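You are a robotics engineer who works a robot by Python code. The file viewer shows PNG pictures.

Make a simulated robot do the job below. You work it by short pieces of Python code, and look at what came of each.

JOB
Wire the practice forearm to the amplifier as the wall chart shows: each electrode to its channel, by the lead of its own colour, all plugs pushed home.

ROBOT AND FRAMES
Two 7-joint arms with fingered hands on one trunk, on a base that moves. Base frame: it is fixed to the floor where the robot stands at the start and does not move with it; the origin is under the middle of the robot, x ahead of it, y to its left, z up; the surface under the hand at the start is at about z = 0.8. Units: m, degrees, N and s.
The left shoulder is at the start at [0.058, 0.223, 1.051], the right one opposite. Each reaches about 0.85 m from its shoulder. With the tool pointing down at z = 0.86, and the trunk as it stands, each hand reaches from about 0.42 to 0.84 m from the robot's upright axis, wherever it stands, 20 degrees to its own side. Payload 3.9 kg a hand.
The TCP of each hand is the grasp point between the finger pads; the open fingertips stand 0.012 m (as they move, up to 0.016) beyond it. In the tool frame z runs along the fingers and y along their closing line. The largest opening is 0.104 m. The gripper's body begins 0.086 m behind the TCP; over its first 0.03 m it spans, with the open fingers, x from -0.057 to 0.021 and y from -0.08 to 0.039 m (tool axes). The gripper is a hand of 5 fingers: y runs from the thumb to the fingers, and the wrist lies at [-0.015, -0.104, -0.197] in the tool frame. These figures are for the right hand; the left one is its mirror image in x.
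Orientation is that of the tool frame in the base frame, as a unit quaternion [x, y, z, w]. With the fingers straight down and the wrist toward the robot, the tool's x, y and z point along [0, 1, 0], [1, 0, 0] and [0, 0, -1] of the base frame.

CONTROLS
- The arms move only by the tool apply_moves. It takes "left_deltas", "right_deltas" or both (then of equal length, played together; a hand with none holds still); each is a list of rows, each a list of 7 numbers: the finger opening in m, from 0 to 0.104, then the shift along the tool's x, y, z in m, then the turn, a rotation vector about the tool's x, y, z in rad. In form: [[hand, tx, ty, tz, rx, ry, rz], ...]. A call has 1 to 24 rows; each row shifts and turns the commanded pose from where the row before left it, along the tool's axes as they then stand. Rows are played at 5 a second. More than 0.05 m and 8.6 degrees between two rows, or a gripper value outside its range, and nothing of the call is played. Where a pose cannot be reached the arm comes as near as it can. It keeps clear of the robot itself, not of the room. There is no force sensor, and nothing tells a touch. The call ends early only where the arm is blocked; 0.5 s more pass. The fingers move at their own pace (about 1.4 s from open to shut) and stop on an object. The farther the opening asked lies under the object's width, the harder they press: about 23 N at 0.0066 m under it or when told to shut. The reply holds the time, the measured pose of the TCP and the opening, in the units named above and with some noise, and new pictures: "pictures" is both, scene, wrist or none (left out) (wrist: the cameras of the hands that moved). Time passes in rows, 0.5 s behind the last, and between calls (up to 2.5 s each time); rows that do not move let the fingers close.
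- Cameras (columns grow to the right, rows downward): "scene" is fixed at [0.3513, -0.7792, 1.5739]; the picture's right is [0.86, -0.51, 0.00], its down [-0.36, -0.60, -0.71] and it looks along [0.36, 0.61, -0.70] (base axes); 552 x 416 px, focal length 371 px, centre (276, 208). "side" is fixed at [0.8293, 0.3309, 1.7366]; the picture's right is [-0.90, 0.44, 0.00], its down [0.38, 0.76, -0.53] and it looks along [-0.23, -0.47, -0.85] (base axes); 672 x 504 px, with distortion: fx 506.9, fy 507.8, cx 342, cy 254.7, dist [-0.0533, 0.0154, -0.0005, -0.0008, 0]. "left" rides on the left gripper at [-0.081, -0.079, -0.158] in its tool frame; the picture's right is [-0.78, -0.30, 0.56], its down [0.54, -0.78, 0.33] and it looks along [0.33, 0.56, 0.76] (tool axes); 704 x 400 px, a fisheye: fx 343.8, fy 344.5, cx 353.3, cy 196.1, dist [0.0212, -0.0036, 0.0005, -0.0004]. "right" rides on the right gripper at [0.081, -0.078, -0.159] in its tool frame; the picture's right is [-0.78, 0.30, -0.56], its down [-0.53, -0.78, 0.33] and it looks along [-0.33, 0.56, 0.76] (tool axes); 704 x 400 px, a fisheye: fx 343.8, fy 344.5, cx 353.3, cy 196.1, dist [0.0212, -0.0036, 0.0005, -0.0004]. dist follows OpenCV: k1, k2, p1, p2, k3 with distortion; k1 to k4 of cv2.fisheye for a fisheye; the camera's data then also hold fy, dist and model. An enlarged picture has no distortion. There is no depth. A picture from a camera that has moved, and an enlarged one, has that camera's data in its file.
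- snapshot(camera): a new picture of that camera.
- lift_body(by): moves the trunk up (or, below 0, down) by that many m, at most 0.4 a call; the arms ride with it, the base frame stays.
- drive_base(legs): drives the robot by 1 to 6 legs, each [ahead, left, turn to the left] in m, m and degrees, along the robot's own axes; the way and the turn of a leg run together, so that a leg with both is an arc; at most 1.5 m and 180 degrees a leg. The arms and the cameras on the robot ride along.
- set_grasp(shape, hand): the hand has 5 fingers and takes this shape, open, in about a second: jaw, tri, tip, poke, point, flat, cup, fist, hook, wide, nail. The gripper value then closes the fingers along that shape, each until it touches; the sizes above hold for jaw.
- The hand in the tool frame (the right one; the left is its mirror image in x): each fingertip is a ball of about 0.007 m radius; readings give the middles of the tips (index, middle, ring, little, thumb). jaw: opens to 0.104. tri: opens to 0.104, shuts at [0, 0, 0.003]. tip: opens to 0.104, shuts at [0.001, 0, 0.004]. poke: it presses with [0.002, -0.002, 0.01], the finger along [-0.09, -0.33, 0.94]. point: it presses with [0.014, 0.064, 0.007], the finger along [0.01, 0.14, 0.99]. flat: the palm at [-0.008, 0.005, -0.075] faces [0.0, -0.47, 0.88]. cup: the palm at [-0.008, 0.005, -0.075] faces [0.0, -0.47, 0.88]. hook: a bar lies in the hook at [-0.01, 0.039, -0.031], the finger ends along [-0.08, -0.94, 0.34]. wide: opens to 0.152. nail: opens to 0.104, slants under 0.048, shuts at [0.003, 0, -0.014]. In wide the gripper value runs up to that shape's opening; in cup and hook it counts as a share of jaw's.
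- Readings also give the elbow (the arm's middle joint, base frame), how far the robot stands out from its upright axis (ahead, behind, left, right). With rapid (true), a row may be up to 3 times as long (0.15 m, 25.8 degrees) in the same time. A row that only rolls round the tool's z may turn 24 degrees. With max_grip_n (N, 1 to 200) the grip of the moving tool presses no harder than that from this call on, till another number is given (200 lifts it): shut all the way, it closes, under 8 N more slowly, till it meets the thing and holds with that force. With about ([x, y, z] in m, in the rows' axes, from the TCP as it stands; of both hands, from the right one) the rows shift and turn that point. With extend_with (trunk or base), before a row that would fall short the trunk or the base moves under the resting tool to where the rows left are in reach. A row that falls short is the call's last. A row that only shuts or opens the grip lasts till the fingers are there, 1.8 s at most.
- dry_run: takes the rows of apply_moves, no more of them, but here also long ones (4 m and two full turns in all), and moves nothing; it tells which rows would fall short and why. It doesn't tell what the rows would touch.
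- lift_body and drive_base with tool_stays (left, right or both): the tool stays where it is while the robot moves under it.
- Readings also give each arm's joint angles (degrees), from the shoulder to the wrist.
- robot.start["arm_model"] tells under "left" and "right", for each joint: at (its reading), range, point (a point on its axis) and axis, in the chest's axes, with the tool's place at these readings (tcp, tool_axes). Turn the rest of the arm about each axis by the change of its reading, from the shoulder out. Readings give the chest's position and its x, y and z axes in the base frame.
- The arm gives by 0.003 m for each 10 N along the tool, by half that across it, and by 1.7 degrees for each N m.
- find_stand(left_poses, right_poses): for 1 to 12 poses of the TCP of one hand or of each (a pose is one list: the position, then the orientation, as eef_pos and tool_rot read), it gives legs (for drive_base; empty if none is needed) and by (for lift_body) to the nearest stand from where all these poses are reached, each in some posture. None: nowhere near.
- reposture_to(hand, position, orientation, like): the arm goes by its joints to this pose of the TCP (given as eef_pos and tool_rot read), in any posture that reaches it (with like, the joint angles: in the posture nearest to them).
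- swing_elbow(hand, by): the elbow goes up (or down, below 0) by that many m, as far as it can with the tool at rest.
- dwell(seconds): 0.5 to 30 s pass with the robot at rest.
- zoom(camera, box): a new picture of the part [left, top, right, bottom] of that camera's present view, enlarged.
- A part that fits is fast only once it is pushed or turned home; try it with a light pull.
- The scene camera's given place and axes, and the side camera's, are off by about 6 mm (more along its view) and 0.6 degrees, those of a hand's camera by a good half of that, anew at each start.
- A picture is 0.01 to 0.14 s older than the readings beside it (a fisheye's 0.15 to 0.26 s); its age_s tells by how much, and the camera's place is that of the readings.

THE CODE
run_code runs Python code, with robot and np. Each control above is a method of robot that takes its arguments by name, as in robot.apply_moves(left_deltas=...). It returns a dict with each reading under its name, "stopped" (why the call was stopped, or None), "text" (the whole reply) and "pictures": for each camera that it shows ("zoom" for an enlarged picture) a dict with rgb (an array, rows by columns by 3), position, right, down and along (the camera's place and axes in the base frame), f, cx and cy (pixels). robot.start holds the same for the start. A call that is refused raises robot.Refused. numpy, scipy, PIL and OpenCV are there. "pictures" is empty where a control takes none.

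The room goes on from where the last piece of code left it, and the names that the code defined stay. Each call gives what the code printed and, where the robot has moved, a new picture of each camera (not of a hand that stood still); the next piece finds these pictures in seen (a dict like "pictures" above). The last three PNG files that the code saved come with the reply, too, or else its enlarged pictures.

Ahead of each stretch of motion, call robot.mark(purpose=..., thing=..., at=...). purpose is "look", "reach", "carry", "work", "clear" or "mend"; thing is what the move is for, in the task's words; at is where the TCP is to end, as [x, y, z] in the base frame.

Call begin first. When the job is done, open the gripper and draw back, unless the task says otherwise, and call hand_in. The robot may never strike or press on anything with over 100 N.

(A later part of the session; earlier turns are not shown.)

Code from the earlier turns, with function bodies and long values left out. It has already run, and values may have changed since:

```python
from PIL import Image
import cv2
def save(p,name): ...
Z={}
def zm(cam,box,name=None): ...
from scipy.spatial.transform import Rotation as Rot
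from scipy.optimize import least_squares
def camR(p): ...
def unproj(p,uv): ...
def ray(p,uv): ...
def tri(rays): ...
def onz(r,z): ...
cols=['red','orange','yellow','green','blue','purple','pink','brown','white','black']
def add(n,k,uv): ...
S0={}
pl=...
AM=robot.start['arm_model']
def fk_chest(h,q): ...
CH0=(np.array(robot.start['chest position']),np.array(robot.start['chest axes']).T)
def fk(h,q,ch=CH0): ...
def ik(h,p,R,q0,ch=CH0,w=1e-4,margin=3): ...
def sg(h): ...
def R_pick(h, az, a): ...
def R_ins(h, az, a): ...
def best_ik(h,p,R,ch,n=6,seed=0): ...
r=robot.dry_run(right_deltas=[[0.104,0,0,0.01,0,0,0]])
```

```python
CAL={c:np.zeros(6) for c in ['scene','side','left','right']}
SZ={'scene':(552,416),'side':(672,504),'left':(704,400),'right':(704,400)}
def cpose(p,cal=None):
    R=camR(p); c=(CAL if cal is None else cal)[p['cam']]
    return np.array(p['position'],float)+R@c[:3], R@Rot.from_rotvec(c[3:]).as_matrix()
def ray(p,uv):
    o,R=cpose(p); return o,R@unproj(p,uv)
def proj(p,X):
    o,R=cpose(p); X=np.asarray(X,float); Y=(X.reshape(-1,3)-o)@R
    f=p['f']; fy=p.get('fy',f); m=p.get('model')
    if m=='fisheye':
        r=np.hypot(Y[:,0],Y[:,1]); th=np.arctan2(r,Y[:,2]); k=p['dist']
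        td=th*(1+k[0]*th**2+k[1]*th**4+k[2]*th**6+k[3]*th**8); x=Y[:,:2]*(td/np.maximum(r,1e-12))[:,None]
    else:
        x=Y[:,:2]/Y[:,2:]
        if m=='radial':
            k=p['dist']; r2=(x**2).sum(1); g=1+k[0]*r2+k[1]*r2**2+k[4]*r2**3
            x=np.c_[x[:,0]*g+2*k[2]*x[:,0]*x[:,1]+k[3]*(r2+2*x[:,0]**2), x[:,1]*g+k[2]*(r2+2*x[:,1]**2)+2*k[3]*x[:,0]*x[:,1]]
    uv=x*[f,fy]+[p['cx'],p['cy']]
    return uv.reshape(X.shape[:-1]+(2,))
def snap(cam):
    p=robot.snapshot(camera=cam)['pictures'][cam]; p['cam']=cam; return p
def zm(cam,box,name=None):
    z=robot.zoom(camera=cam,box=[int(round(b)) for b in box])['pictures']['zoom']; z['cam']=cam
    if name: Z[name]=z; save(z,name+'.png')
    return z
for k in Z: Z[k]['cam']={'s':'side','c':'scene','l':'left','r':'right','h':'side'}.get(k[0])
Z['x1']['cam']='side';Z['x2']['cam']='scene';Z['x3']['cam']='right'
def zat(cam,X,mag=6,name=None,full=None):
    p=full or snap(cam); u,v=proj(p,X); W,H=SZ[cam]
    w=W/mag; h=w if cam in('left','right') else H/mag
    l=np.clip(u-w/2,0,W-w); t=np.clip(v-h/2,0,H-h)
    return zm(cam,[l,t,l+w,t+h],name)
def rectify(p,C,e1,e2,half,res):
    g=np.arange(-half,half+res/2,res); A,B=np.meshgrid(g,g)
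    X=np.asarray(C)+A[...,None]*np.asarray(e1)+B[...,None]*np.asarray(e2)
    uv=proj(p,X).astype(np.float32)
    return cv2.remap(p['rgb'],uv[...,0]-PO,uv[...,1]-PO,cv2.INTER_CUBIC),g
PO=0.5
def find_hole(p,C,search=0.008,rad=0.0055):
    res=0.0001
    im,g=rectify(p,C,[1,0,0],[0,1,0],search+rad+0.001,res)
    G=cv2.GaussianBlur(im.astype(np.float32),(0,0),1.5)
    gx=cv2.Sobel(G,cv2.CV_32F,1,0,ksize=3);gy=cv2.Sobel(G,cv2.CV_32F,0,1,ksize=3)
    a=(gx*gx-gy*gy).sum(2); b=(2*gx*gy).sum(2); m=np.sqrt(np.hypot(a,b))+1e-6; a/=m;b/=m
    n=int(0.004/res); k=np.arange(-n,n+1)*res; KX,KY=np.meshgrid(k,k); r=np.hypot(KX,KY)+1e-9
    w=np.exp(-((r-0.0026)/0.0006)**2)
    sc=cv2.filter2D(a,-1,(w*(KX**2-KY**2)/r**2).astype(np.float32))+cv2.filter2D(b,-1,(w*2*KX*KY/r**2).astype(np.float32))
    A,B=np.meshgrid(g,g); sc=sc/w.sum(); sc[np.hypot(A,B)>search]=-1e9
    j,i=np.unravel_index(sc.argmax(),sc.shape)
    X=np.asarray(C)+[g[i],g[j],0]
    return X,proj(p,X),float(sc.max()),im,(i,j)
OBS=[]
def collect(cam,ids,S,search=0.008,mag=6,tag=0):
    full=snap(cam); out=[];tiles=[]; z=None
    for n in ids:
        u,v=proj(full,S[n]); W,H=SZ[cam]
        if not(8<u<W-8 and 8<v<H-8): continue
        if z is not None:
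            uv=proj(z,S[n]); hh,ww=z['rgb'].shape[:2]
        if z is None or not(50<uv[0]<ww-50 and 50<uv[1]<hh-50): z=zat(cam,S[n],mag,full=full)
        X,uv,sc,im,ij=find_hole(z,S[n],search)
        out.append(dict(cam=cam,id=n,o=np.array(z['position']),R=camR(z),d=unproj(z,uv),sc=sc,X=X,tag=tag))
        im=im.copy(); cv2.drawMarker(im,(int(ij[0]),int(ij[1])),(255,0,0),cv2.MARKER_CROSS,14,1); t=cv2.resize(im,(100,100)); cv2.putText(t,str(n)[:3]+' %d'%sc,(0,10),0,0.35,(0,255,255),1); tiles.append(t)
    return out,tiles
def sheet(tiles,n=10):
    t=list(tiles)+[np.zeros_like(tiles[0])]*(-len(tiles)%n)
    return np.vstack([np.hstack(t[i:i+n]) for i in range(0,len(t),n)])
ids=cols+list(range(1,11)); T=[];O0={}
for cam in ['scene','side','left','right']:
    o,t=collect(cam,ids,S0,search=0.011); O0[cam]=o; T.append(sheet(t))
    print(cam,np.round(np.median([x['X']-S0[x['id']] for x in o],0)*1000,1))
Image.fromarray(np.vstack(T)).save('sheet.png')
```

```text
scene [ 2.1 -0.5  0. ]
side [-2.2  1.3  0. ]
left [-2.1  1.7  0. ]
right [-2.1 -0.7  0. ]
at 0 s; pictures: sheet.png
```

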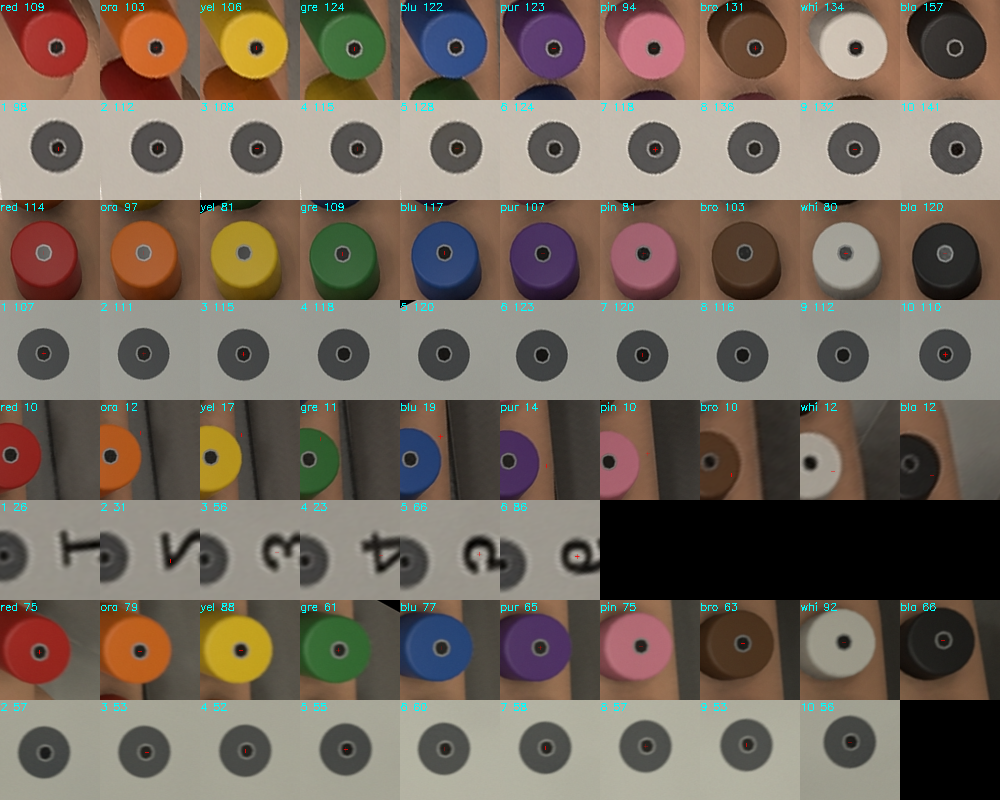

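```python
Sx={n:S0[n]+[-0.014,0.002,0] for n in S0}
o,t=collect('left',ids,Sx,search=0.005); O0['left']=o
print([(x['id'],round(x['sc'])) for x in o])
OBS=[x for c in O0 for x in O0[c] if x['sc']>45]
def mobs(k,n,uv,sig=2.0):
    z=Z[k]; OBS.append(dict(cam=z['cam'],id=n,o=np.array(z['position']),R=camR(z),d=unproj(z,uv),tag=0,sig=sig))
for n,o in pl.items():
    for k,uv in o: mobs(k,n,uv)
for n,uv in [('pinkB',(66,360)),('pinkA',(112,350)),('redB',(448,310)),('redA',(526,296)),('puA',(442,24)),('puB',(463,70))]: mobs('l1',n,uv,4)
for n,uv in [('brB',(139,348)),('brA',(217,391)),('orB',(347,358)),('orA',(406,397)),('whiteB',(490,463)),('whiteA',(555,468)),('greenB',(651,585)),('puA',(376,67)),('puB',(317,101))]: mobs('r1',n,uv,4)
PR={'scene':(0.006,0.6),'side':(0.006,0.6),'left':(0.0035,0.35),'right':(0.0035,0.35)}
def BA(OBS,P0,extra=None,posenoise=(0.0004,0.1)):
    cams=list(CAL); pid=list({o['id'] for o in OBS}); pi={n:i for i,n in enumerate(pid)}
    views=list({(o['cam'],o['tag']) for o in OBS if o['cam'] in('left','right')}); vi={v:i for i,v in enumerate(views)}
    x0=np.r_[np.concatenate([CAL[c] for c in cams]),np.concatenate([P0[n] for n in pid]),np.zeros(6*len(views))]
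    ci=np.array([cams.index(o['cam']) for o in OBS]); pj=np.array([pi[o['id']] for o in OBS]); vj=np.array([vi.get((o['cam'],o['tag']),-1) for o in OBS])
    Oo=np.array([o['o'] for o in OBS]);RR=np.array([o['R'] for o in OBS]);D=np.array([o['d'] for o in OBS]); sig=np.array([o.get('sig',1.)*3e-4 for o in OBS])
    n1=24+3*len(pid)
    def f(x):
        C=x[:24].reshape(4,6);P=x[24:n1].reshape(-1,3);V=np.vstack([x[n1:].reshape(-1,6),np.zeros(6)])
        c=C[ci]+V[vj]
        Y=np.einsum('nji,nj->ni',RR,P[pj]-Oo)-c[:,:3]; Y=Rot.from_rotvec(c[:,3:]).inv().apply(Y); Y/=np.linalg.norm(Y,axis=1)[:,None]
        r=[((Y-D)/sig[:,None]).ravel()]
        for i,cn in enumerate(cams): r+= [C[i,:3]/PR[cn][0],C[i,3:]/np.radians(PR[cn][1])]
        r+=[(V[:-1,:3]/posenoise[0]).ravel(),(V[:-1,3:]/np.radians(posenoise[1])).ravel()]
        # level rows of sockets
        for grp in (cols,list(range(1,11))):
            zz=np.array([P[pi[n],2] for n in grp if n in pi]); r.append((zz-zz.mean())/0.0001)
        zz=np.array([P[pi[n],2] for n in pl if n in pi]); r.append((zz-zz.mean())/0.0005)
        if extra: r.append(extra({n:P[pi[n]] for n in pid},dict(zip(cams,C))))
        return np.concatenate(r)
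    s=least_squares(f,x0,x_scale=0.001,loss='soft_l1',f_scale=2.5)
    x=s.x; res=np.linalg.norm(f(x)[:3*len(OBS)].reshape(-1,3),axis=1)
    return {c:x[6*i:6*i+6] for i,c in enumerate(cams)},{n:x[24+3*i:27+3*i] for n,i in pi.items()},res,dict(zip(views,x[n1:].reshape(-1,6)))
P0=dict(S0)
for n,o in pl.items(): P0[n]=tri([ray(Z[k],uv) for k,uv in o])[0]
C,P,res,V=BA(OBS,P0)
for c in C: print(c,C[c][:3]*1000,np.degrees(C[c][3:]),np.mean([r for r,o in zip(res,OBS) if o['cam']==c]))
print(V)
for n in ids+list(pl): print(n,P[n])
CAL.update(C); S=P
```

```text
[('red', 112), ('orange', 99), ('yellow', 98), ('green', 93), ('blue', 100), ('purple', 91), ('pink', 77), ('brown', 33), ('white', 91), ('black', 30), (1, 94), (2, 98), (3, 95), (4, 97), (5, 93), (6, 100), (7, 98)]
scene [-3.3923  1.2311  0.5518] [-0.0262 -0.2464 -0.0164] 0.4764914009633567
side [ 0.0195  0.0636 -1.2299] [ 0.2006  0.2275 -0.0393] 0.4422734237058237
left [-1.9135 -2.8712 -3.6989] [ 0.1563 -0.2407 -0.276 ] 0.33447768095571423
right [-2.9662  1.0852  3.596 ] [ 0.0513 -0.05    0.1442] 0.5331852066592504
{('right', 0): array([-0.    ,  0.    ,  0.    ,  0.0001, -0.0001,  0.0002]), ('left', 0): array([-0.    , -0.    , -0.    ,  0.0002, -0.0003, -0.0004])}
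red [ 0.7544 -0.0069  0.8923]
orange [ 0.7506 -0.0406  0.8923]
yellow [ 0.7467 -0.0744  0.8923]
green [ 0.7427 -0.1081  0.8922]
blue [ 0.739  -0.1418  0.8923]
purple [ 0.7352 -0.1756  0.8923]
pink [ 0.7313 -0.2093  0.8922]
brown [ 0.7275 -0.2432  0.8923]
white [ 0.7236 -0.2769  0.8923]
black [ 0.7196 -0.3106  0.8922]
1 [ 0.8478 -0.0176  0.9302]
2 [ 0.8439 -0.0513  0.9302]
3 [ 0.8402 -0.085   0.9303]
4 [ 0.8362 -0.1187  0.9302]
5 [ 0.8324 -0.1525  0.9302]
6 [ 0.8286 -0.1862  0.9302]
7 [ 0.8247 -0.2199  0.9302]
8 [ 0.8209 -0.2536  0.9302]
9 [ 0.817  -0.2874  0.9302]
10 [ 0.8132 -0.3212  0.9302]
greenA [ 0.3856 -0.4422  0.8081]
greenB [ 0.3967 -0.4089  0.8083]
whiteA [ 0.4305 -0.3317  0.8078]
whiteB [ 0.4217 -0.2982  0.8079]
orA [ 0.4352 -0.244   0.8081]
orB [ 0.4409 -0.2098  0.8081]
brA [ 0.4098 -0.1688  0.8082]
brB [ 0.4146 -0.1317  0.8079]
redA [ 0.4236 -0.0552  0.8083]
redB [ 0.4274 -0.0187  0.808 ]
pinkA [0.4618 0.1745 0.8078]
pinkB [0.4654 0.2109 0.8079]
blA [ 0.5179 -0.4336  0.808 ]
blB [ 0.4855 -0.4206  0.8081]
puA [ 0.5775 -0.1395  0.808 ]
puB [ 0.5458 -0.1261  0.8078]
at 0 s; pictures: 059_zoom.png, 060_zoom.png, 061_zoom.png
```

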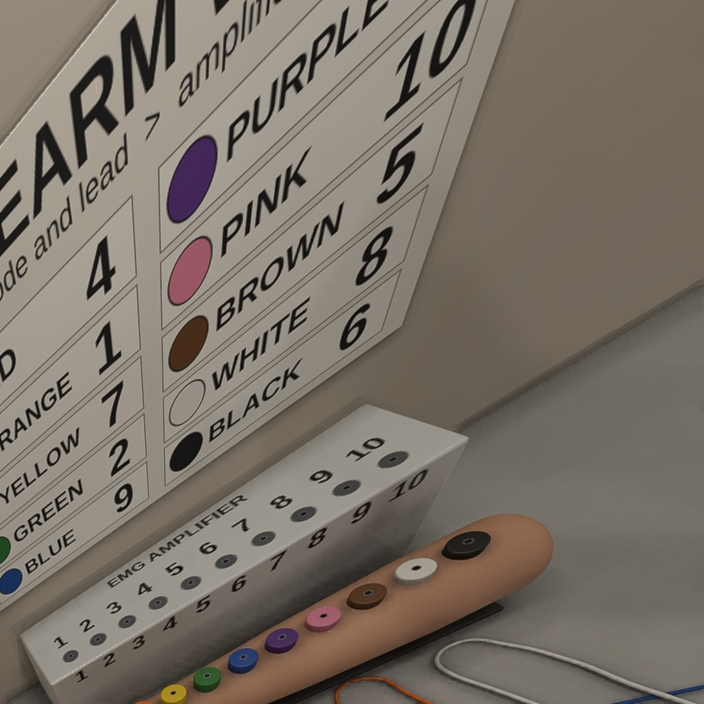

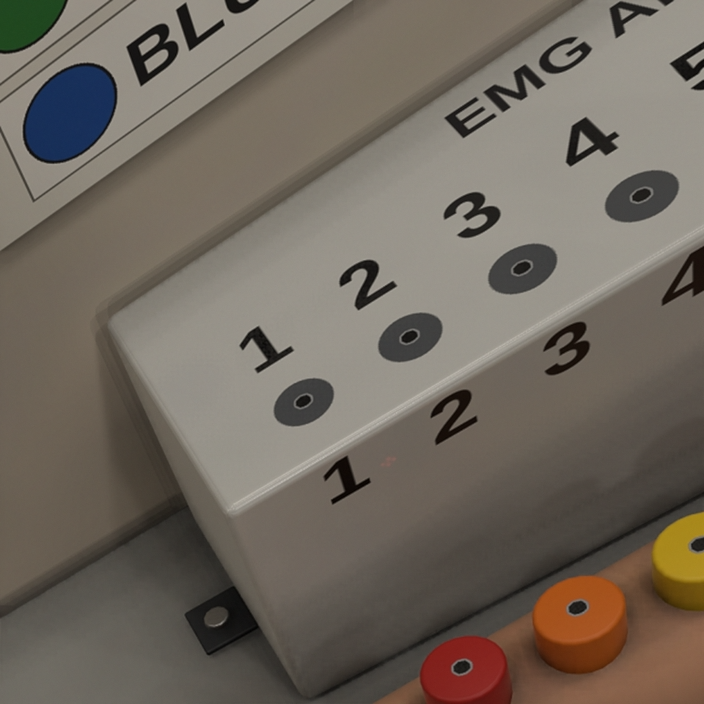

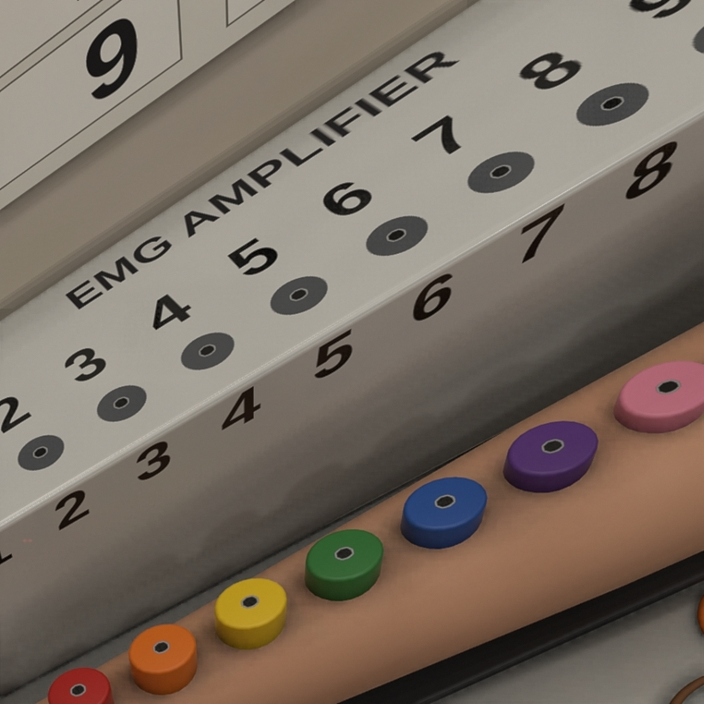

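```python
def topview(p,C,half,res):
    # x ahead = up, y left = left
    return rectify(p,C,[0,-1,0],[-1,0,0],half,res)[0]
T=[]
for cam in ['side','left','scene']:
    C0=S['redB']+[0.028,-0.018,0]
    z=zat(cam,C0); im=topview(z,C0,0.04,0.0002).copy()
    for k in range(0,401,50): im[k,::4]=(0,255,255); im[::4,k]=(0,255,255)
    T.append(im)
Image.fromarray(np.hstack(T)).save('sheet.png')
```

```text
at 0 s; pictures: sheet.png
```

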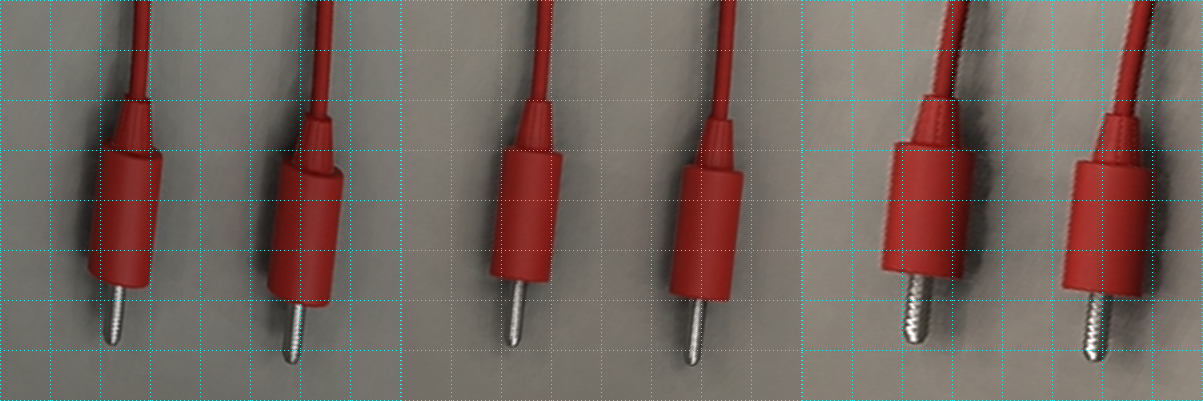

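```python
robot.mark(purpose='reach',thing='purple lead, first plug',at=[0.587,-0.116,0.812])
r=robot.set_grasp(shape='tip',hand='left'); print(r['text'])
LAST=r
p=np.array(r['left_eef_pos'])
zat('side',p+[0,0,0.03],3.5,'a'); zat('scene',p+[0,0,0.03],4,'b')
```

```text
time: 0.9
left_eef_pos: [0.5791, 0.1773, 1.1844]
left_tool_rot: [0.707, 0.707, 0.0, -0.001]
left_finger_gap: 0.1036
left_shape: tip
left_fingertips: [[0.0001, 0.0574, 0.0026], [0.0086, -0.0038, -0.0418], [0.0255, -0.0079, -0.0502], [0.0358, -0.0102, -0.0554], [-0.0003, -0.0593, 0.0009]]
left_joint angles: [114.5, 22.5, -44.8, 72.9, 56.7, -115.4, 34.3]
left_elbow: [0.3529, 0.3339, 1.1456]
right_eef_pos: [0.4923, -0.2667, 1.1398]
right_tool_rot: [0.707, 0.707, -0.001, -0.002]
right_finger_gap: 0.1038
right_shape: jaw
right_fingertips: [[0.0061, 0.0578, 0.0032], [-0.0107, 0.0587, 0.0046], [-0.0278, 0.0585, 0.0], [-0.0429, 0.0571, -0.0186], [0.0, -0.0587, 0.0011]]
right_joint angles: [110.8, 46.6, -47.0, 98.9, -105.1, 115.0, -137.8]
right_elbow: [0.2879, -0.4549, 1.1111]
trunk travel left (down, up): [-0.175, 0.216]
robot x, y, heading: [0.0013, 0.0041, -0.1]
stands out: [0.645, 0.423, 0.415, 0.532]
chest position: [0.0201, -0.0006, 1.0554]
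chest axes: [[0.9856, 0.0001, -0.1688], [0.0, 1.0, 0.0006], [0.1688, -0.0006, 0.9856]]
at 1 s; pictures: scene, side, a.png, b.png
```

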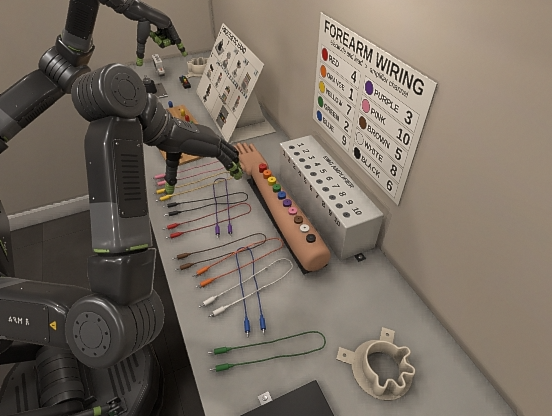

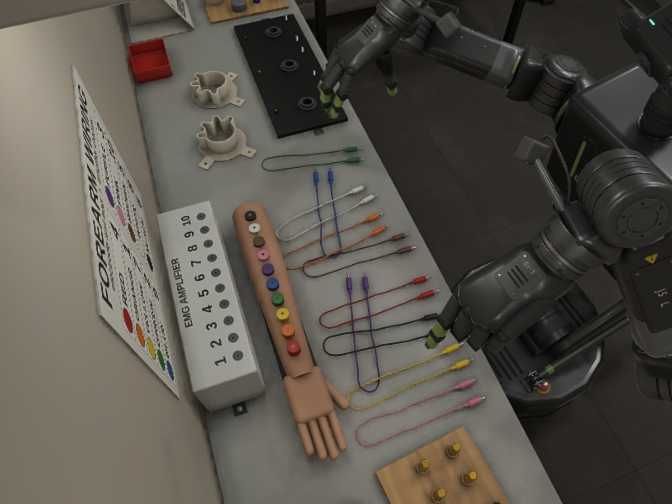

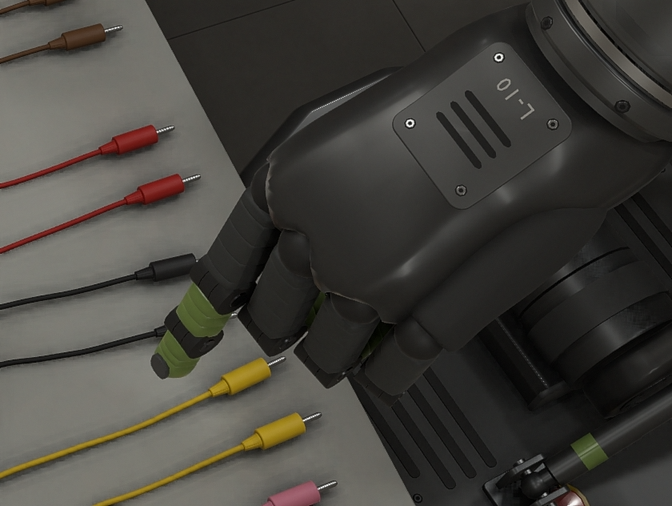

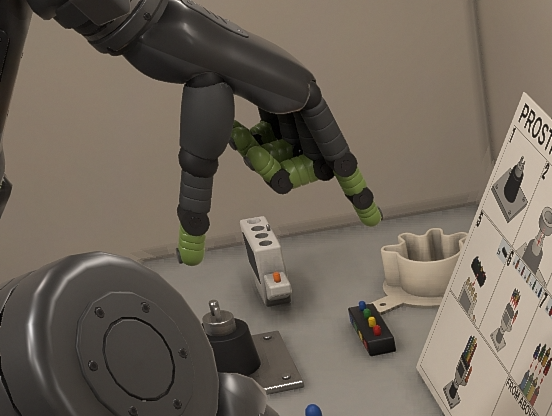

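```python
def pose(r,h): return np.array(r[h+'_eef_pos'],float),Rot.from_quat(r[h+'_tool_rot']).as_matrix()
p,R=pose(LAST,'left')
for nm,uv in [('mid',(272,335)),('ring',(322,368)),('lit',(385,385)),('idx',(168,362))]:
    o,d=ray(Z['a'],uv); o=R.T@(o-p); d=R.T@d; y=0.057 if nm=='idx' else 0.031
    print(nm,o+d*(y-o[1])/d[1])
for nm,uv,x in [('midDIP',(281,182),0.010),('midPIP',(325,168),0.012),('thumb',(191,253),0),('idx',(371,215),0)]:
    o,d=ray(Z['b'],uv); o=R.T@(o-p); d=R.T@d; print(nm,o+d*(x-o[0])/d[0])
def chest_at(x,y,hd,dz):
    Rz=Rot.from_euler('z',hd,degrees=True).as_matrix(); return (Rz@CH0[0]+[x,y,dz],Rz@CH0[1])
def ik_el(h,p,R,ch,q0):
    q,e=ik(h,np.array(p,float),R,q0,ch,w=2e-3); q,e=ik(h,np.array(p,float),R,q,ch,w=1e-5); return q,e,fk(h,q,ch)[2][3]
qn=[75,30,-55,85,90,-60,-40]
for st in [(0.10,-0.12,-6.5,0.0),(0.10,-0.12,-6.5,0.1),(0.12,-0.15,-6.5,0.1)]:
    ch=chest_at(*st); print(st)
    for nm,h,p,R in [('green','right',[0.41,-0.45,.81],R_pick('right',163,30)),('white','right',[0.455,-0.34,.81],R_pick('right',163,30)),('brown','right',[0.44,-0.135,.81],R_pick('right',172,30)),
      ('red','left',[0.45,-0.058,.81],R_pick('left',174,30)),('pink','left',[0.49,0.21,.81],R_pick('left',174,30)),('purple','left',[0.587,-0.116,.81],R_pick('left',248,30)),('blue','left',[0.53,-0.41,.81],R_pick('left',248,30)),
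      ('ch1','right',S[1]+[0,0,.013],R_ins('right',-6.5,30)),('ch9','right',S[9]+[0,0,.013],R_ins('right',-6.5,30)),('el white','right',S['white']+[0,0,.013],R_ins('right',-6.5,30)),
      ('ch3','left',S[3]+[0,0,.013],R_ins('left',-6.5,30)),('ch10','left',S[10]+[0,0,.013],R_ins('left',-6.5,30)),('el red','left',S['red']+[0,0,.013],R_ins('left',-6.5,30)),('el blk','left',S['black']+[0,0,.013],R_ins('left',-6.5,30))]:
        q,e,el=ik_el(h,p,R,ch,qn); print('  ',nm,h,round(e,3),np.round(q).astype(int),el.round(2))
```

```text
mid [ 0.0145  0.031  -0.0228]
ring [ 0.0357  0.031  -0.0419]
lit [ 0.0555  0.031  -0.0733]
idx [-0.0001  0.057   0.0042]
midDIP [ 0.01    0.0044 -0.0258]
midPIP [ 0.012   0.0343 -0.0281]
thumb [ 0.     -0.0622  0.0011]
idx [0.     0.0551 0.0018]
(0.1, -0.12, -6.5, 0.0)
   green right 0.0 [ 61  72 -57 101 125 -87 -45] [ 0.19 -0.66  0.99]
   white right 0.0 [ 65  55 -58 103 116 -82 -29] [ 0.27 -0.63  0.94]
   brown right 0.0 [ 71  27 -68 103 104 -75 -10] [ 0.38 -0.51  0.91]
   red left 0.0 [ 68  45 -63 108 112 -81 -23] [0.42 0.29 0.93]
   pink left 0.0 [  63   71  -56   87  123 -103  -61] [0.32 0.39 0.99]
   purple left 0.0 [ 47  36 -38 117  53 -72  48] [0.38 0.25 0.84]
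   blue left 0.0 [ 53 -12 -54  90  19 -78  61] [ 0.4  -0.01  0.83]
   ch1 right 0.0 [ 92 -10 -72  46  51 -34 -48] [ 0.46 -0.31  1.02]
   ch9 right 0.0 [ 82  30 -60  79  69 -41 -69] [ 0.4  -0.53  0.97]
   el white right 0.0 [ 70  39 -56 104  52 -44 -52] [ 0.34 -0.57  0.93]
   ch3 left 0.0 [ 81  33 -57  79  73 -42 -75] [0.47 0.23 0.97]
   ch10 left 0.0 [ 89   2 -69  61  50 -38 -49] [0.5  0.05 1.  ]
   el red left 0.0 [ 68  53 -53 103  72 -38 -69] [0.39 0.32 0.95]
   el blk left 0.0 [ 76   8 -65  88  29 -51 -34] [0.49 0.09 0.93]
(0.1, -0.12, -6.5, 0.1)
   green right 0.0 [ 52  67 -60  94 119 -80 -55] [ 0.2  -0.65  1.05]
   white right 0.0 [ 56  52 -61  95 110 -76 -40] [ 0.26 -0.61  1.01]
   brown right 0.0 [ 61  26 -71  96  97 -70 -21] [ 0.36 -0.5   0.97]
   red left 0.0 [ 58  43 -67 101 105 -76 -34] [0.4  0.28 0.99]
   pink left 0.0 [ 54  66 -59  80 117 -96 -71] [0.33 0.37 1.05]
   purple left 0.0 [ 33  31 -35 109  46 -62  36] [0.33 0.24 0.89]
   blue left 0.0 [ 41 -12 -52  83  11 -65  53] [ 0.34 -0.01  0.88]
   ch1 right 0.0 [ 82 -11 -73  42  43 -26 -48] [ 0.44 -0.3   1.06]
   ch9 right 0.0 [ 73  29 -63  76  67 -30 -73] [ 0.38 -0.52  1.03]
   el white right 0.0 [ 58  37 -56  99  45 -34 -55] [ 0.32 -0.55  0.98]
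   ch3 left 0.0 [ 72  33 -60  76  73 -31 -80] [0.46 0.23 1.03]
   ch10 left 0.0 [ 78   1 -69  58  42 -30 -50] [0.49 0.05 1.04]
   el red left 0.0 [ 59  52 -58  98  69 -25 -74] [0.38 0.32 1.02]
   el blk left 0.0 [ 63   7 -64  83  20 -42 -37] [0.45 0.09 0.96]
(0.12, -0.15, -6.5, 0.1)
   green right 0.0 [ 51  69 -62 102 118 -75 -51] [ 0.21 -0.69  1.05]
   white right 0.0 [ 55  52 -63 102 108 -72 -34] [ 0.28 -0.64  1.01]
   brown right 0.0 [ 61  23 -73  99  93 -68 -15] [ 0.38 -0.51  0.96]
   red left 0.0 [ 56  49 -66 106 106 -74 -35] [0.4  0.28 1.  ]
   pink left 0.0 [ 53  71 -60  81 119 -95 -76] [0.33 0.36 1.07]
   purple left 0.0 [ 28  36 -32 114  48 -61  36] [0.33 0.24 0.9 ]
   blue left 0.0 [ 35  -9 -51  92  10 -69  52] [ 0.34 -0.02  0.87]
   ch1 right 0.0 [ 81 -13 -72  45  34 -29 -41] [ 0.46 -0.32  1.05]
   ch9 right 0.0 [ 71  29 -62  82  56 -33 -62] [ 0.4  -0.55  1.02]
   el white right 0.0 [ 55  34 -55 104  36 -39 -50] [ 0.34 -0.57  0.96]
   ch3 left 0.0 [ 69  39 -58  83  73 -31 -80] [0.46 0.23 1.02]
   ch10 left 0.0 [ 74   7 -66  70  37 -35 -47] [0.5  0.06 1.02]
   el red left 0.0 [ 57  58 -58 102  74 -23 -78] [0.38 0.32 1.03]
   el blk left 0.0 [ 60  12 -63  92  19 -45 -37] [0.46 0.09 0.95]
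at 1 s; pictures: none, as the robot has not moved
```

```python
for uv in [(0,425),(704,322)]: print('edge',onz(ray(Z['l1'],uv),0.802))
for uv in [(0,357),(704,700)]: print('edge',onz(ray(Z['r1'],uv),0.802))
for uv in [(300,440),(420,395)]: print('base',onz(ray(Z['l1'],uv),0.2),onz(ray(Z['l1'],uv),0.05))
z=zm('scene',[0,200,280,416]); a=np.clip((z['rgb']/255.)**0.55*255,0,255).astype(np.uint8)
z=zm('side',[400,200,672,480]); b=np.clip((z['rgb']/255.)**0.55*255,0,255).astype(np.uint8)
Image.fromarray(a).save('a.png');Image.fromarray(b).save('b.png')
```

```text
edge [0.4377 0.2874 0.802 ]
edge [ 0.3912 -0.1079  0.802 ]
edge [ 0.3942 -0.091   0.802 ]
edge [ 0.3555 -0.4669  0.802 ]
base [0.2586 0.0988 0.2   ] [0.2273 0.0993 0.05  ]
base [ 0.2728 -0.0559  0.2   ] [ 0.2433 -0.0757  0.05  ]
at 1 s; pictures: a.png, b.png
```

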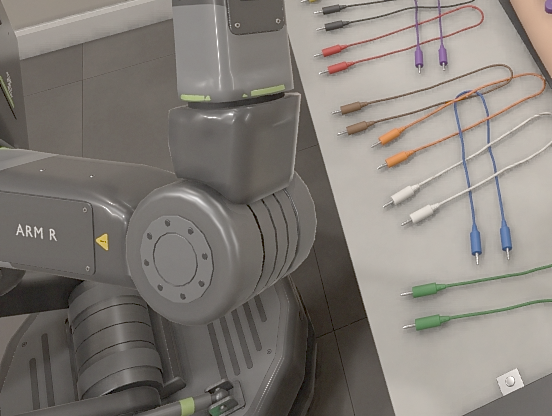

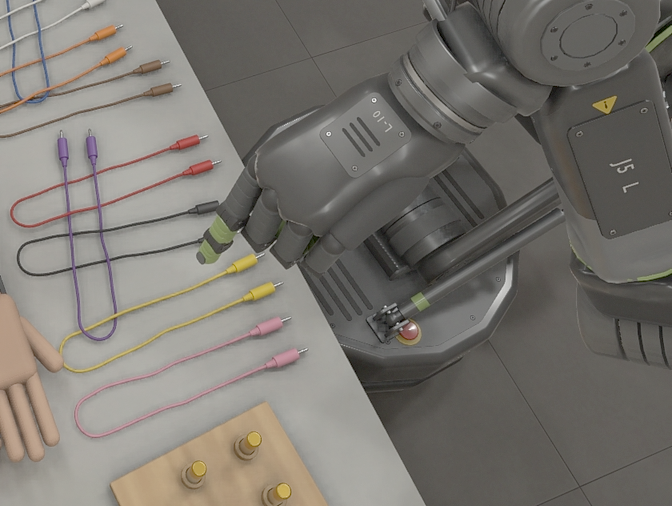

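```python
A=35
for st in [(0.10,-0.20,-6.5,0.1),(0.09,-0.25,-6.5,0.1),(0.10,-0.20,-15,0.1)]:
    ch=chest_at(*st); print(st)
    for nm,h,p,R in [('green','left',[0.41,-0.45,.81],R_pick('left',163,A)),('white','left',[0.455,-0.34,.81],R_pick('left',163,A)),('brown','left',[0.44,-0.135,.81],R_pick('left',172,A)),
      ('red','left',[0.45,-0.058,.81],R_pick('left',174,A)),('pink','left',[0.49,0.21,.81],R_pick('left',174,A)),('purple','left',[0.587,-0.116,.81],R_pick('left',248,A)),('blue','left',[0.53,-0.41,.81],R_pick('left',248,A)),
      ('ch1','left',S[1]+[0,0,.013],R_ins('left',-6.5,A)),('ch10','left',S[10]+[0,0,.013],R_ins('left',-6.5,A)),('el red','left',S['red']+[0,0,.013],R_ins('left',-6.5,A)),('el blk','left',S['black']+[0,0,.013],R_ins('left',-6.5,A))]:
        q,e,el=ik_el(h,p,R,ch,qn); print('  ',nm,h,round(e,3),np.round(q).astype(int),el.round(2),round(np.linalg.norm(fk(h,q,ch)[2][5]-fk(h,q,ch)[2][1]),3))
```

```text
(0.1, -0.2, -6.5, 0.1)
   green left 0.0 [ 66 -14 -71  52  97 -79 -32] [ 0.43 -0.11  0.98] 0.583
   white left 0.0 [ 66   4 -70  67 101 -83 -34] [ 0.46 -0.01  0.97] 0.547
   brown left 0.0 [ 58  42 -67  98 108 -79 -34] [0.4  0.2  0.99] 0.443
   red left 0.0 [ 56  52 -64  98 113 -82 -43] [0.37 0.24 1.01] 0.445
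   pink left 0.0 [  56   64  -58   62  114 -108  -82] [0.34 0.29 1.05] 0.559
   purple left 0.0 [ 35  51 -41 108  68 -45  31] [0.32 0.25 0.96] 0.402
   blue left 0.0 [ 32  -2 -44  98  18 -66  45] [ 0.31 -0.03  0.85] 0.443
   ch1 left 0.0 [  66   42  -43   70   93  -47 -106] [0.42 0.2  1.02] 0.539
   ch10 left 0.0 [ 78  13 -67  69  53 -36 -56] [0.49 0.04 1.04] 0.542
   el red left 0.0 [ 52  57 -45  94  92 -35 -96] [0.35 0.26 1.02] 0.459
   el blk left 0.0 [ 63  19 -62  93  32 -44 -41] [0.45 0.08 0.97] 0.463
(0.09, -0.25, -6.5, 0.1)
   green left 0.0 [ 65  -5 -72  64  99 -80 -30] [ 0.44 -0.11  0.97] 0.557
   white left 0.0 [ 65  12 -70  73 103 -85 -35] [ 0.45 -0.02  0.97] 0.53
   brown left 0.0 [ 57  48 -65  97 111 -83 -41] [0.38 0.17 1.  ] 0.448
   red left 0.0 [ 55  56 -62  94 115 -86 -50] [0.35 0.21 1.02] 0.459
   pink left 0.0 [  66   62  -71   47  115 -112  -94] [0.35 0.23 1.06] 0.594
   purple left 0.0 [ 45  62 -55 105  84 -35  22] [0.31 0.23 1.02] 0.417
   blue left 0.0 [ 30   5 -40 103  24 -67  43] [ 0.3  -0.04  0.85] 0.422
   ch1 left 0.0 [  66   42  -38   63   98  -52 -115] [0.41 0.15 1.02] 0.559
   ch10 left 0.0 [ 77  20 -66  72  60 -35 -62] [0.47 0.03 1.04] 0.534
   el red left 0.0 [  47   56  -34   88   99  -42 -108] [0.33 0.22 1.01] 0.481
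   el blk left 0.0 [ 62  27 -60  96  39 -42 -46] [0.43 0.07 0.98] 0.452
(0.1, -0.2, -15, 0.1)
   green left 0.0 [ 65  -2 -71  65  97 -75 -26] [ 0.47 -0.1   0.97] 0.553
   white left 0.0 [ 64  16 -69  78 103 -79 -29] [0.49 0.   0.97] 0.516
   brown left 0.0 [ 53  54 -65 106 111 -73 -34] [0.42 0.21 1.01] 0.414
   red left 0.0 [ 51  65 -63 104 117 -75 -45] [0.39 0.25 1.04] 0.418
   pink left 0.0 [  49   79  -64   69  126 -100  -87] [0.35 0.29 1.09] 0.543
   purple left 0.0 [ 25  64 -37 114  68 -35  38] [0.34 0.27 1.01] 0.376
   blue left 0.0 [ 26   2 -36 105  16 -69  46] [ 0.32 -0.03  0.84] 0.414
   ch1 left 0.0 [  57   56  -38   79   96  -43 -103] [0.43 0.22 1.03] 0.512
   ch10 left 0.0 [ 73  26 -62  80  47 -39 -49] [0.51 0.05 1.02] 0.509
   el red left 0.0 [ 43  73 -44 101 101 -24 -97] [0.36 0.28 1.07] 0.434
   el blk left 0.0 [ 58  30 -56 102  29 -47 -37] [0.47 0.09 0.96] 0.43
at 1 s; pictures: none, as the robot has not moved
```

```python
from scipy.spatial.transform import Slerp
from scipy.ndimage import gaussian_filter1d
robot.mark(purpose='reach',thing='purple lead, first plug',at=[0.587,-0.116,0.812])
r=robot.lift_body(by=0.10); print(r['stopped'],r['chest position'],r['chest axes'],r['left_eef_pos'])
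# arc leg: ends near (0.10,-0.20), heading -10
th=np.radians(-10); Vm=np.array([[np.sin(th)/th,-(1-np.cos(th))/th],[(1-np.cos(th))/th,np.sin(th)/th]])
leg=np.linalg.solve(Vm,[0.095,-0.20]); print(leg)
r=robot.drive_base(legs=[[float(leg[0]),float(leg[1]),-10]]); print(r['text']); LAST=r
```

```text
None [-0.0126, -0.0014, 1.1604] [[0.9986, 0.0001, -0.0521], [0.0, 1.0, 0.0008], [0.0521, -0.0008, 0.9986]] [0.579, 0.178, 1.282]
[ 0.1122 -0.1912]
time: 5.2
left_eef_pos: [0.6933, -0.1252, 1.2855]
left_tool_rot: [0.765, 0.644, -0.001, -0.003]
left_finger_gap: 0.1041
left_shape: tip
left_fingertips: [[0.0001, 0.0578, 0.002], [0.0088, -0.0037, -0.0471], [0.0258, -0.0074, -0.0552], [0.0359, -0.0077, -0.0613], [0.0001, -0.0601, 0.0022]]
left_joint angles: [103.7, 15.7, -35.0, 65.1, 42.6, -115.4, 25.3]
left_elbow: [0.4757, 0.0375, 1.2362]
right_eef_pos: [0.534, -0.5461, 1.2402]
right_tool_rot: [0.766, 0.643, 0.0, 0.0]
right_finger_gap: 0.1038
right_shape: jaw
right_fingertips: [[0.0061, 0.0578, 0.0032], [-0.0107, 0.0587, 0.0046], [-0.0278, 0.0585, 0.0], [-0.0429, 0.0571, -0.0186], [0.0, -0.0587, 0.0011]]
right_joint angles: [107.6, 47.1, -56.4, 93.8, -104.5, 107.2, -140.0]
right_elbow: [0.2615, -0.6874, 1.2274]
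trunk travel left (down, up): [-0.276, 0.116]
robot x, y, heading: [0.0924, -0.2009, -9.8]
stands out: [0.645, 0.38, 0.376, 0.531]
chest position: [0.0825, -0.1987, 1.1605]
chest axes: [[0.9837, -0.1723, -0.0515], [0.1726, 0.985, 0.0005], [0.0506, -0.0093, 0.9987]]
at 5 s; pictures: scene, right, left, side
```

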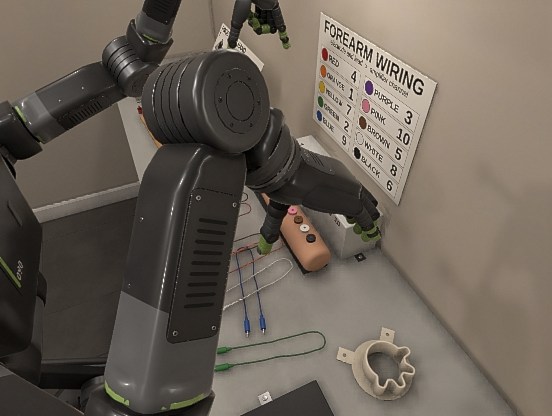

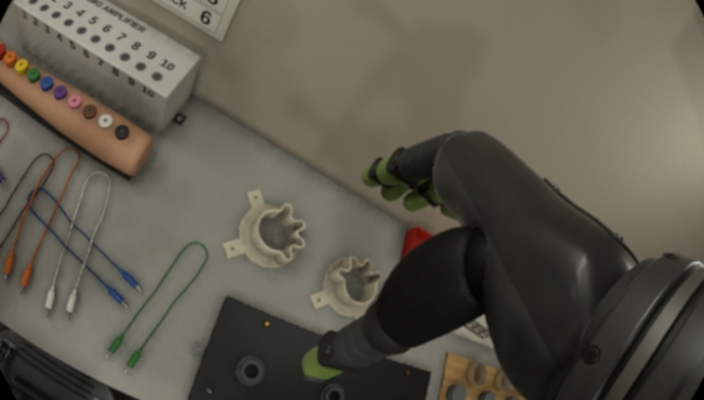

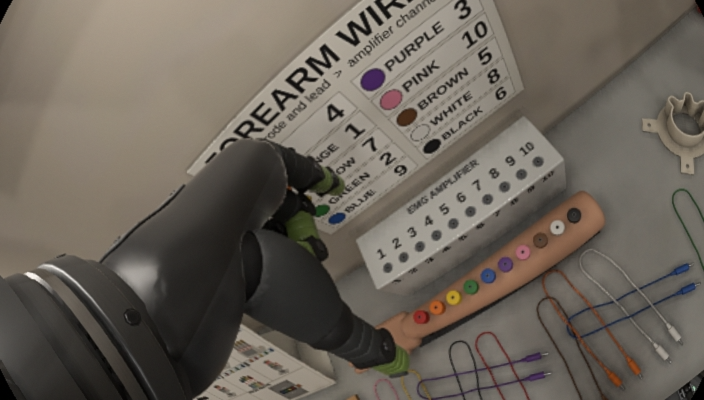

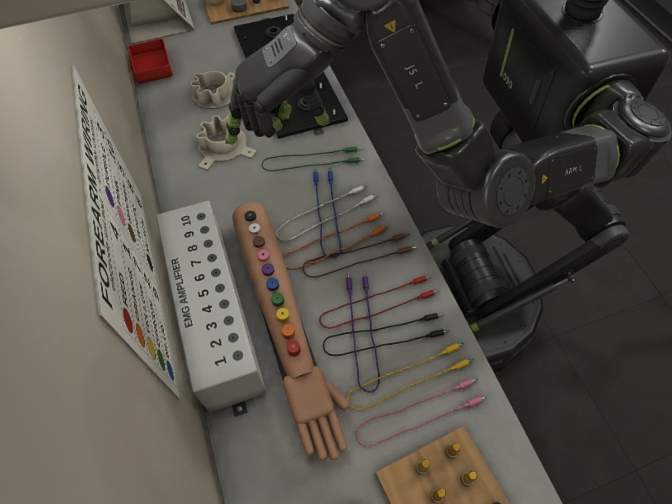

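```python
TAG=1
for cam in ['left','right']:
    o,t=collect(cam,ids,S,search=0.006,tag=TAG)
    good=[x for x in o if x['sc']>45]
    print(cam,len(good),np.round(np.median([x['X']-S[x['id']] for x in good],0)*1000,1)); OBS+=good
C,P,res,V=BA(OBS,S)
for c in C: print(c,C[c][:3]*1000,np.degrees(C[c][3:]),np.mean([r for r,o in zip(res,OBS) if o['cam']==c]))
print({k:(v[:3]*1000,np.degrees(v[3:])) for k,v in V.items()}); print(P['red'],P[10],P['puA'])
CAL.update(C); S=P
from scipy.ndimage import map_coordinates
RB,RP,LP,LB=0.006,0.0016,0.014,0.026
def unit(v): v=np.asarray(v,float); return v/np.linalg.norm(v)
def plug_edges(T,u,o):
    # silhouette samples: points, outward directions (3d), kind (0 body side,1 pin side,2 rim,3 tip)
    v=unit(T+u*0.025-o); n=unit(np.cross(u,v)); w=np.cross(n,u)  # w: away from the camera
    Pp=[];N=[];K=[]
    for s_ in np.linspace(LP+0.002,LP+LB-0.002,12):
        for k in(-1,1): Pp.append(T+u*s_+k*n*RB);N.append(k*n);K.append(0)
    c=u@v
    hi=LP-0.0012-(RB*max(-c,0)/np.sqrt(1-c*c))
    for s_ in np.linspace(0.002,max(hi,0.003),8):
        for k in(-1,1): Pp.append(T+u*s_+k*n*RP);N.append(k*n);K.append(1)
    for s_,sgn in((LP,-1),(LP+LB,1)):
        side=1 if sgn*c<0 else -1   # which half of the rim is the outline
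        for a in np.radians([-60,-50,-40,40,50,60] if sgn>0 else [-60,-48,-36,-24,24,36,48,60]):
            Pp.append(T+u*s_+RB*(np.sin(a)*n+side*np.cos(a)*w)); N.append(unit(sgn*u+n*np.tan(a)*abs(c)));K.append(2)
    up=unit(u-v*c)
    for a in np.radians([-40,-20,0,20,40]):
        d=-np.cos(a)*up+np.sin(a)*n; Pp.append(T+u*RP+d*RP);N.append(d);K.append(3)
    return np.array(Pp),np.array(N),np.array(K)
def prep(z):
    if 'f32' not in z: z['f32']=cv2.GaussianBlur(z['rgb'].astype(np.float32),(0,0),0.8)
    return z['f32']
def samp(z,uv):
    uv=np.asarray(uv,np.float32); sh=uv.shape[:-1]; m=uv.reshape(-1,sh[-1],2)
    return cv2.remap(prep(z),m[...,0]-PO,m[...,1]-PO,cv2.INTER_LINEAR,borderMode=cv2.BORDER_REPLICATE).reshape(sh+(3,))
COL={'red':(165,35,35),'orange':(205,100,30),'yellow':(195,160,30),'green':(45,105,45),'blue':(35,70,140),'purple':(90,42,125),'pink':(195,105,135),'brown':(92,60,38),'white':(190,188,178),'black':(30,30,30)}
def like(c,col):
    c=c+6; t=np.array(COL[col],float)+6
    ca=np.arccos(np.clip((c@t)/np.linalg.norm(c,axis=-1)/np.linalg.norm(t),-1,1)); br=np.log(np.linalg.norm(c,axis=-1)/np.linalg.norm(t))
    if col=='white': return np.exp(-(ca/0.1)**2)*np.exp(-(np.minimum(br+0.15,0)/0.5)**2)
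    if col=='black': return np.exp(-(ca/0.2)**2)*np.exp(-(np.maximum(br-0.2,0)/0.4)**2)
    return np.exp(-(ca/0.2)**2)*np.exp(-(br/1.2)**2)
def find_edges(z,T,u,col,rng):
    o,_=cpose(z); Pp,N,K=plug_edges(T,u,o)
    uv=proj(z,Pp); d=proj(z,Pp+N*0.001)-uv; sc=np.linalg.norm(d,axis=1); d/=sc[:,None]
    ppm=np.median(sc[K==0])   # px per mm
    t=np.arange(-rng-0.6,rng+0.6001,0.05); I=samp(z,uv[:,None]+d[:,None]*(t*ppm)[None,:,None])
    I=gaussian_filter1d(I,max(0.1,0.6/ppm)/0.05,axis=1)
    g=np.linalg.norm(np.gradient(np.sqrt(I+10),axis=1),axis=2)*20
    L=like(I,col); sh=10; Lin=np.roll(L,sh,1); Lout=np.roll(L,-sh,1)
    body=(K==0)|(K==2)
    g[body]*=(0.05+Lin[body])*(1.15-np.minimum(Lout[body],1)*(0.6 if col in('white','black') else 1.0))
    g*=np.exp(-0.5*(t/rng)**2); g[:,np.abs(t)>rng]=0
    g[np.ix_(~body,t<-1.0)]=0
    j=g.argmax(1); w=g[np.arange(len(j)),j]; hh,ww=z['rgb'].shape[:2]
    w[(uv[:,0]<3)|(uv[:,1]<3)|(uv[:,0]>ww-3)|(uv[:,1]>hh-3)]=0
    return uv+d*(t[j]*ppm)[:,None],d,np.clip(w/2.5,0,1),ppm,K
def fit_plug(zs,T,u,col,rngs=(3,2,1,0.6,0.4),lying=None,prior=None,pinw=0.6):
    T=np.array(T,float);u=unit(u)
    for rng in rngs:
        E=[find_edges(z,T,u,col,rng) for z in zs]
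        e1=unit(np.cross(u,[0.3,0.5,0.8]));e2=np.cross(u,e1); C0=T+u*0.027
        def un(x):
            uu=unit(u+e1*x[3]*0.05+e2*x[4]*0.05); return C0+x[:3]*0.001-uu*0.027,uu
        def f(x):
            TT,uu=un(x); r=[]
            for z,(q,d,w,ppm,K) in zip(zs,E):
                Pp,_,_=plug_edges(TT,uu,cpose(z)[0]); ww=w*np.where((K==1)|(K==3),pinw if rng<=1 else 0.1,1)
                r.append(((proj(z,Pp)-q)*d).sum(1)/ppm*ww*z.get('w',1))
            r.append(x*0.02)
            if lying is not None: r.append(np.array([TT[2]+uu[2]*0.027-lying,uu[2]*0.03])*1000*3)
            if prior is not None: r.append(prior(TT,uu))
            return np.concatenate(r)
        s=least_squares(f,np.zeros(5),loss='cauchy',f_scale=max(0.12,rng*0.3)); T,u=un(s.x)
    q=[]
    for z in zs:
        qq,d,w,ppm,K=find_edges(z,T,u,col,0.8); Pp,_,_=plug_edges(T,u,cpose(z)[0]); r=((proj(z,Pp)-qq)*d).sum(1)/ppm
        q.append([int(((np.abs(r)<0.3)&(w>0.3)&(K==k)).sum()) for k in range(4)])
    return T,u,q
def tile(z,C,half,size=300,plug=None,marks=(),up=(0,0,1),gamma=1.0):
    o,_=cpose(z); v=unit(np.asarray(C)-o); e1=unit(np.cross(v,up)); e2=np.cross(v,e1); res=2*half/(size-1)
    im,g=rectify(z,C,e1,e2,half,res); im=np.ascontiguousarray(im[:size,:size])
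    if gamma!=1: im=(255*(im/255.)**gamma).astype(np.uint8)
    def pr(X):
        X=np.asarray(X).reshape(-1,3)-o; X=X*((np.asarray(C)-o)@v/(X@v))[:,None]+o-C
        return np.c_[X@e1+half,X@e2+half]/res
    for pg in ([plug] if isinstance(plug,tuple) else (plug or [])):
        for q in pr(plug_edges(pg[0],pg[1],o)[0]): cv2.circle(im,(int(round(q[0]*16)),int(round(q[1]*16))),12,(0,255,255),-1,cv2.LINE_AA,4)
    for m in marks:
        for q in pr(m): cv2.circle(im,(int(round(q[0]*16)),int(round(q[1]*16))),14,(255,0,255),-1,cv2.LINE_AA,4)
    cv2.putText(im,z['cam'],(2,12),0,0.4,(255,255,0),1)
    z['tile']=(np.asarray(C),e1,e2,half,res)
    return im
def dirv(az): return np.array([np.cos(np.radians(az)),np.sin(np.radians(az)),0.])
def azof(v): return np.degrees(np.arctan2(v[1],v[0]))%360
ZL=np.mean([S[n][2] for n in pl]); print('ZL',ZL)
PL={}
fs=snap('side'); fl=snap('left'); TT=[]
for n in ['puA','puB']:
    zs=[zat('side',S[n]+[0.01,0.02,0],full=fs),zat('left',S[n]+[0.01,0.02,0],full=fl),Z['c1']]
    T,u,q=fit_plug(zs,S[n],dirv(68),'purple'); print(n,T,u,azof(-u),q); PL[n]=(T,u)
    TT+=[tile(z,T+u*0.025,0.035,250,plug=(T,u),up=(1,0,0)) for z in zs]
Image.fromarray(sheet(TT,3)).save('sheet.png')
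```

```text
left 20 [-1.1  0.5  0. ]
right 4 [-0.3  1.2  0. ]
scene [-3.7496 -0.1212  2.1921] [-0.0131 -0.2151 -0.0509] 0.47692574601471893
side [ 0.2213 -0.7029 -0.3602] [ 0.1766  0.1872 -0.0182] 0.416381139734872
left [-1.9103 -3.3822 -3.3604] [ 0.2393 -0.2898 -0.2517] 0.41064650569794586
right [-2.992   0.3203  3.5258] [0.0682 0.0021 0.1928] 0.642435105502009
{('right', 1): (array([ 0.0566,  0.0561, -0.0507]), array([-0.035 ,  0.0032,  0.0365])), ('right', 0): (array([-0.0939, -0.0519,  0.0938]), array([ 0.0408, -0.003 , -0.0208])), ('left', 0): (array([-0.1092, -0.0118, -0.2521]), array([-0.0075,  0.0104, -0.0699])), ('left', 1): (array([ 0.0845, -0.0294,  0.2079]), array([ 0.0264, -0.0331,  0.0485]))}
[ 0.7547 -0.007   0.8939] [ 0.8134 -0.3204  0.9319] [ 0.5783 -0.1392  0.8096]
ZL 0.809649939631017
puA [ 0.5783 -0.1405  0.8087] [ 0.3627  0.9319 -0.004 ] 248.73345915182276 [[14, 3, 7, 5], [12, 8, 5, 4], [3, 2, 6, 0]]
puB [ 0.5464 -0.1271  0.8066] [0.3758 0.9214 0.099 ] 247.81453343379124 [[13, 3, 8, 2], [12, 8, 8, 4], [0, 2, 5, 0]]
at 5 s; pictures: sheet.png
```

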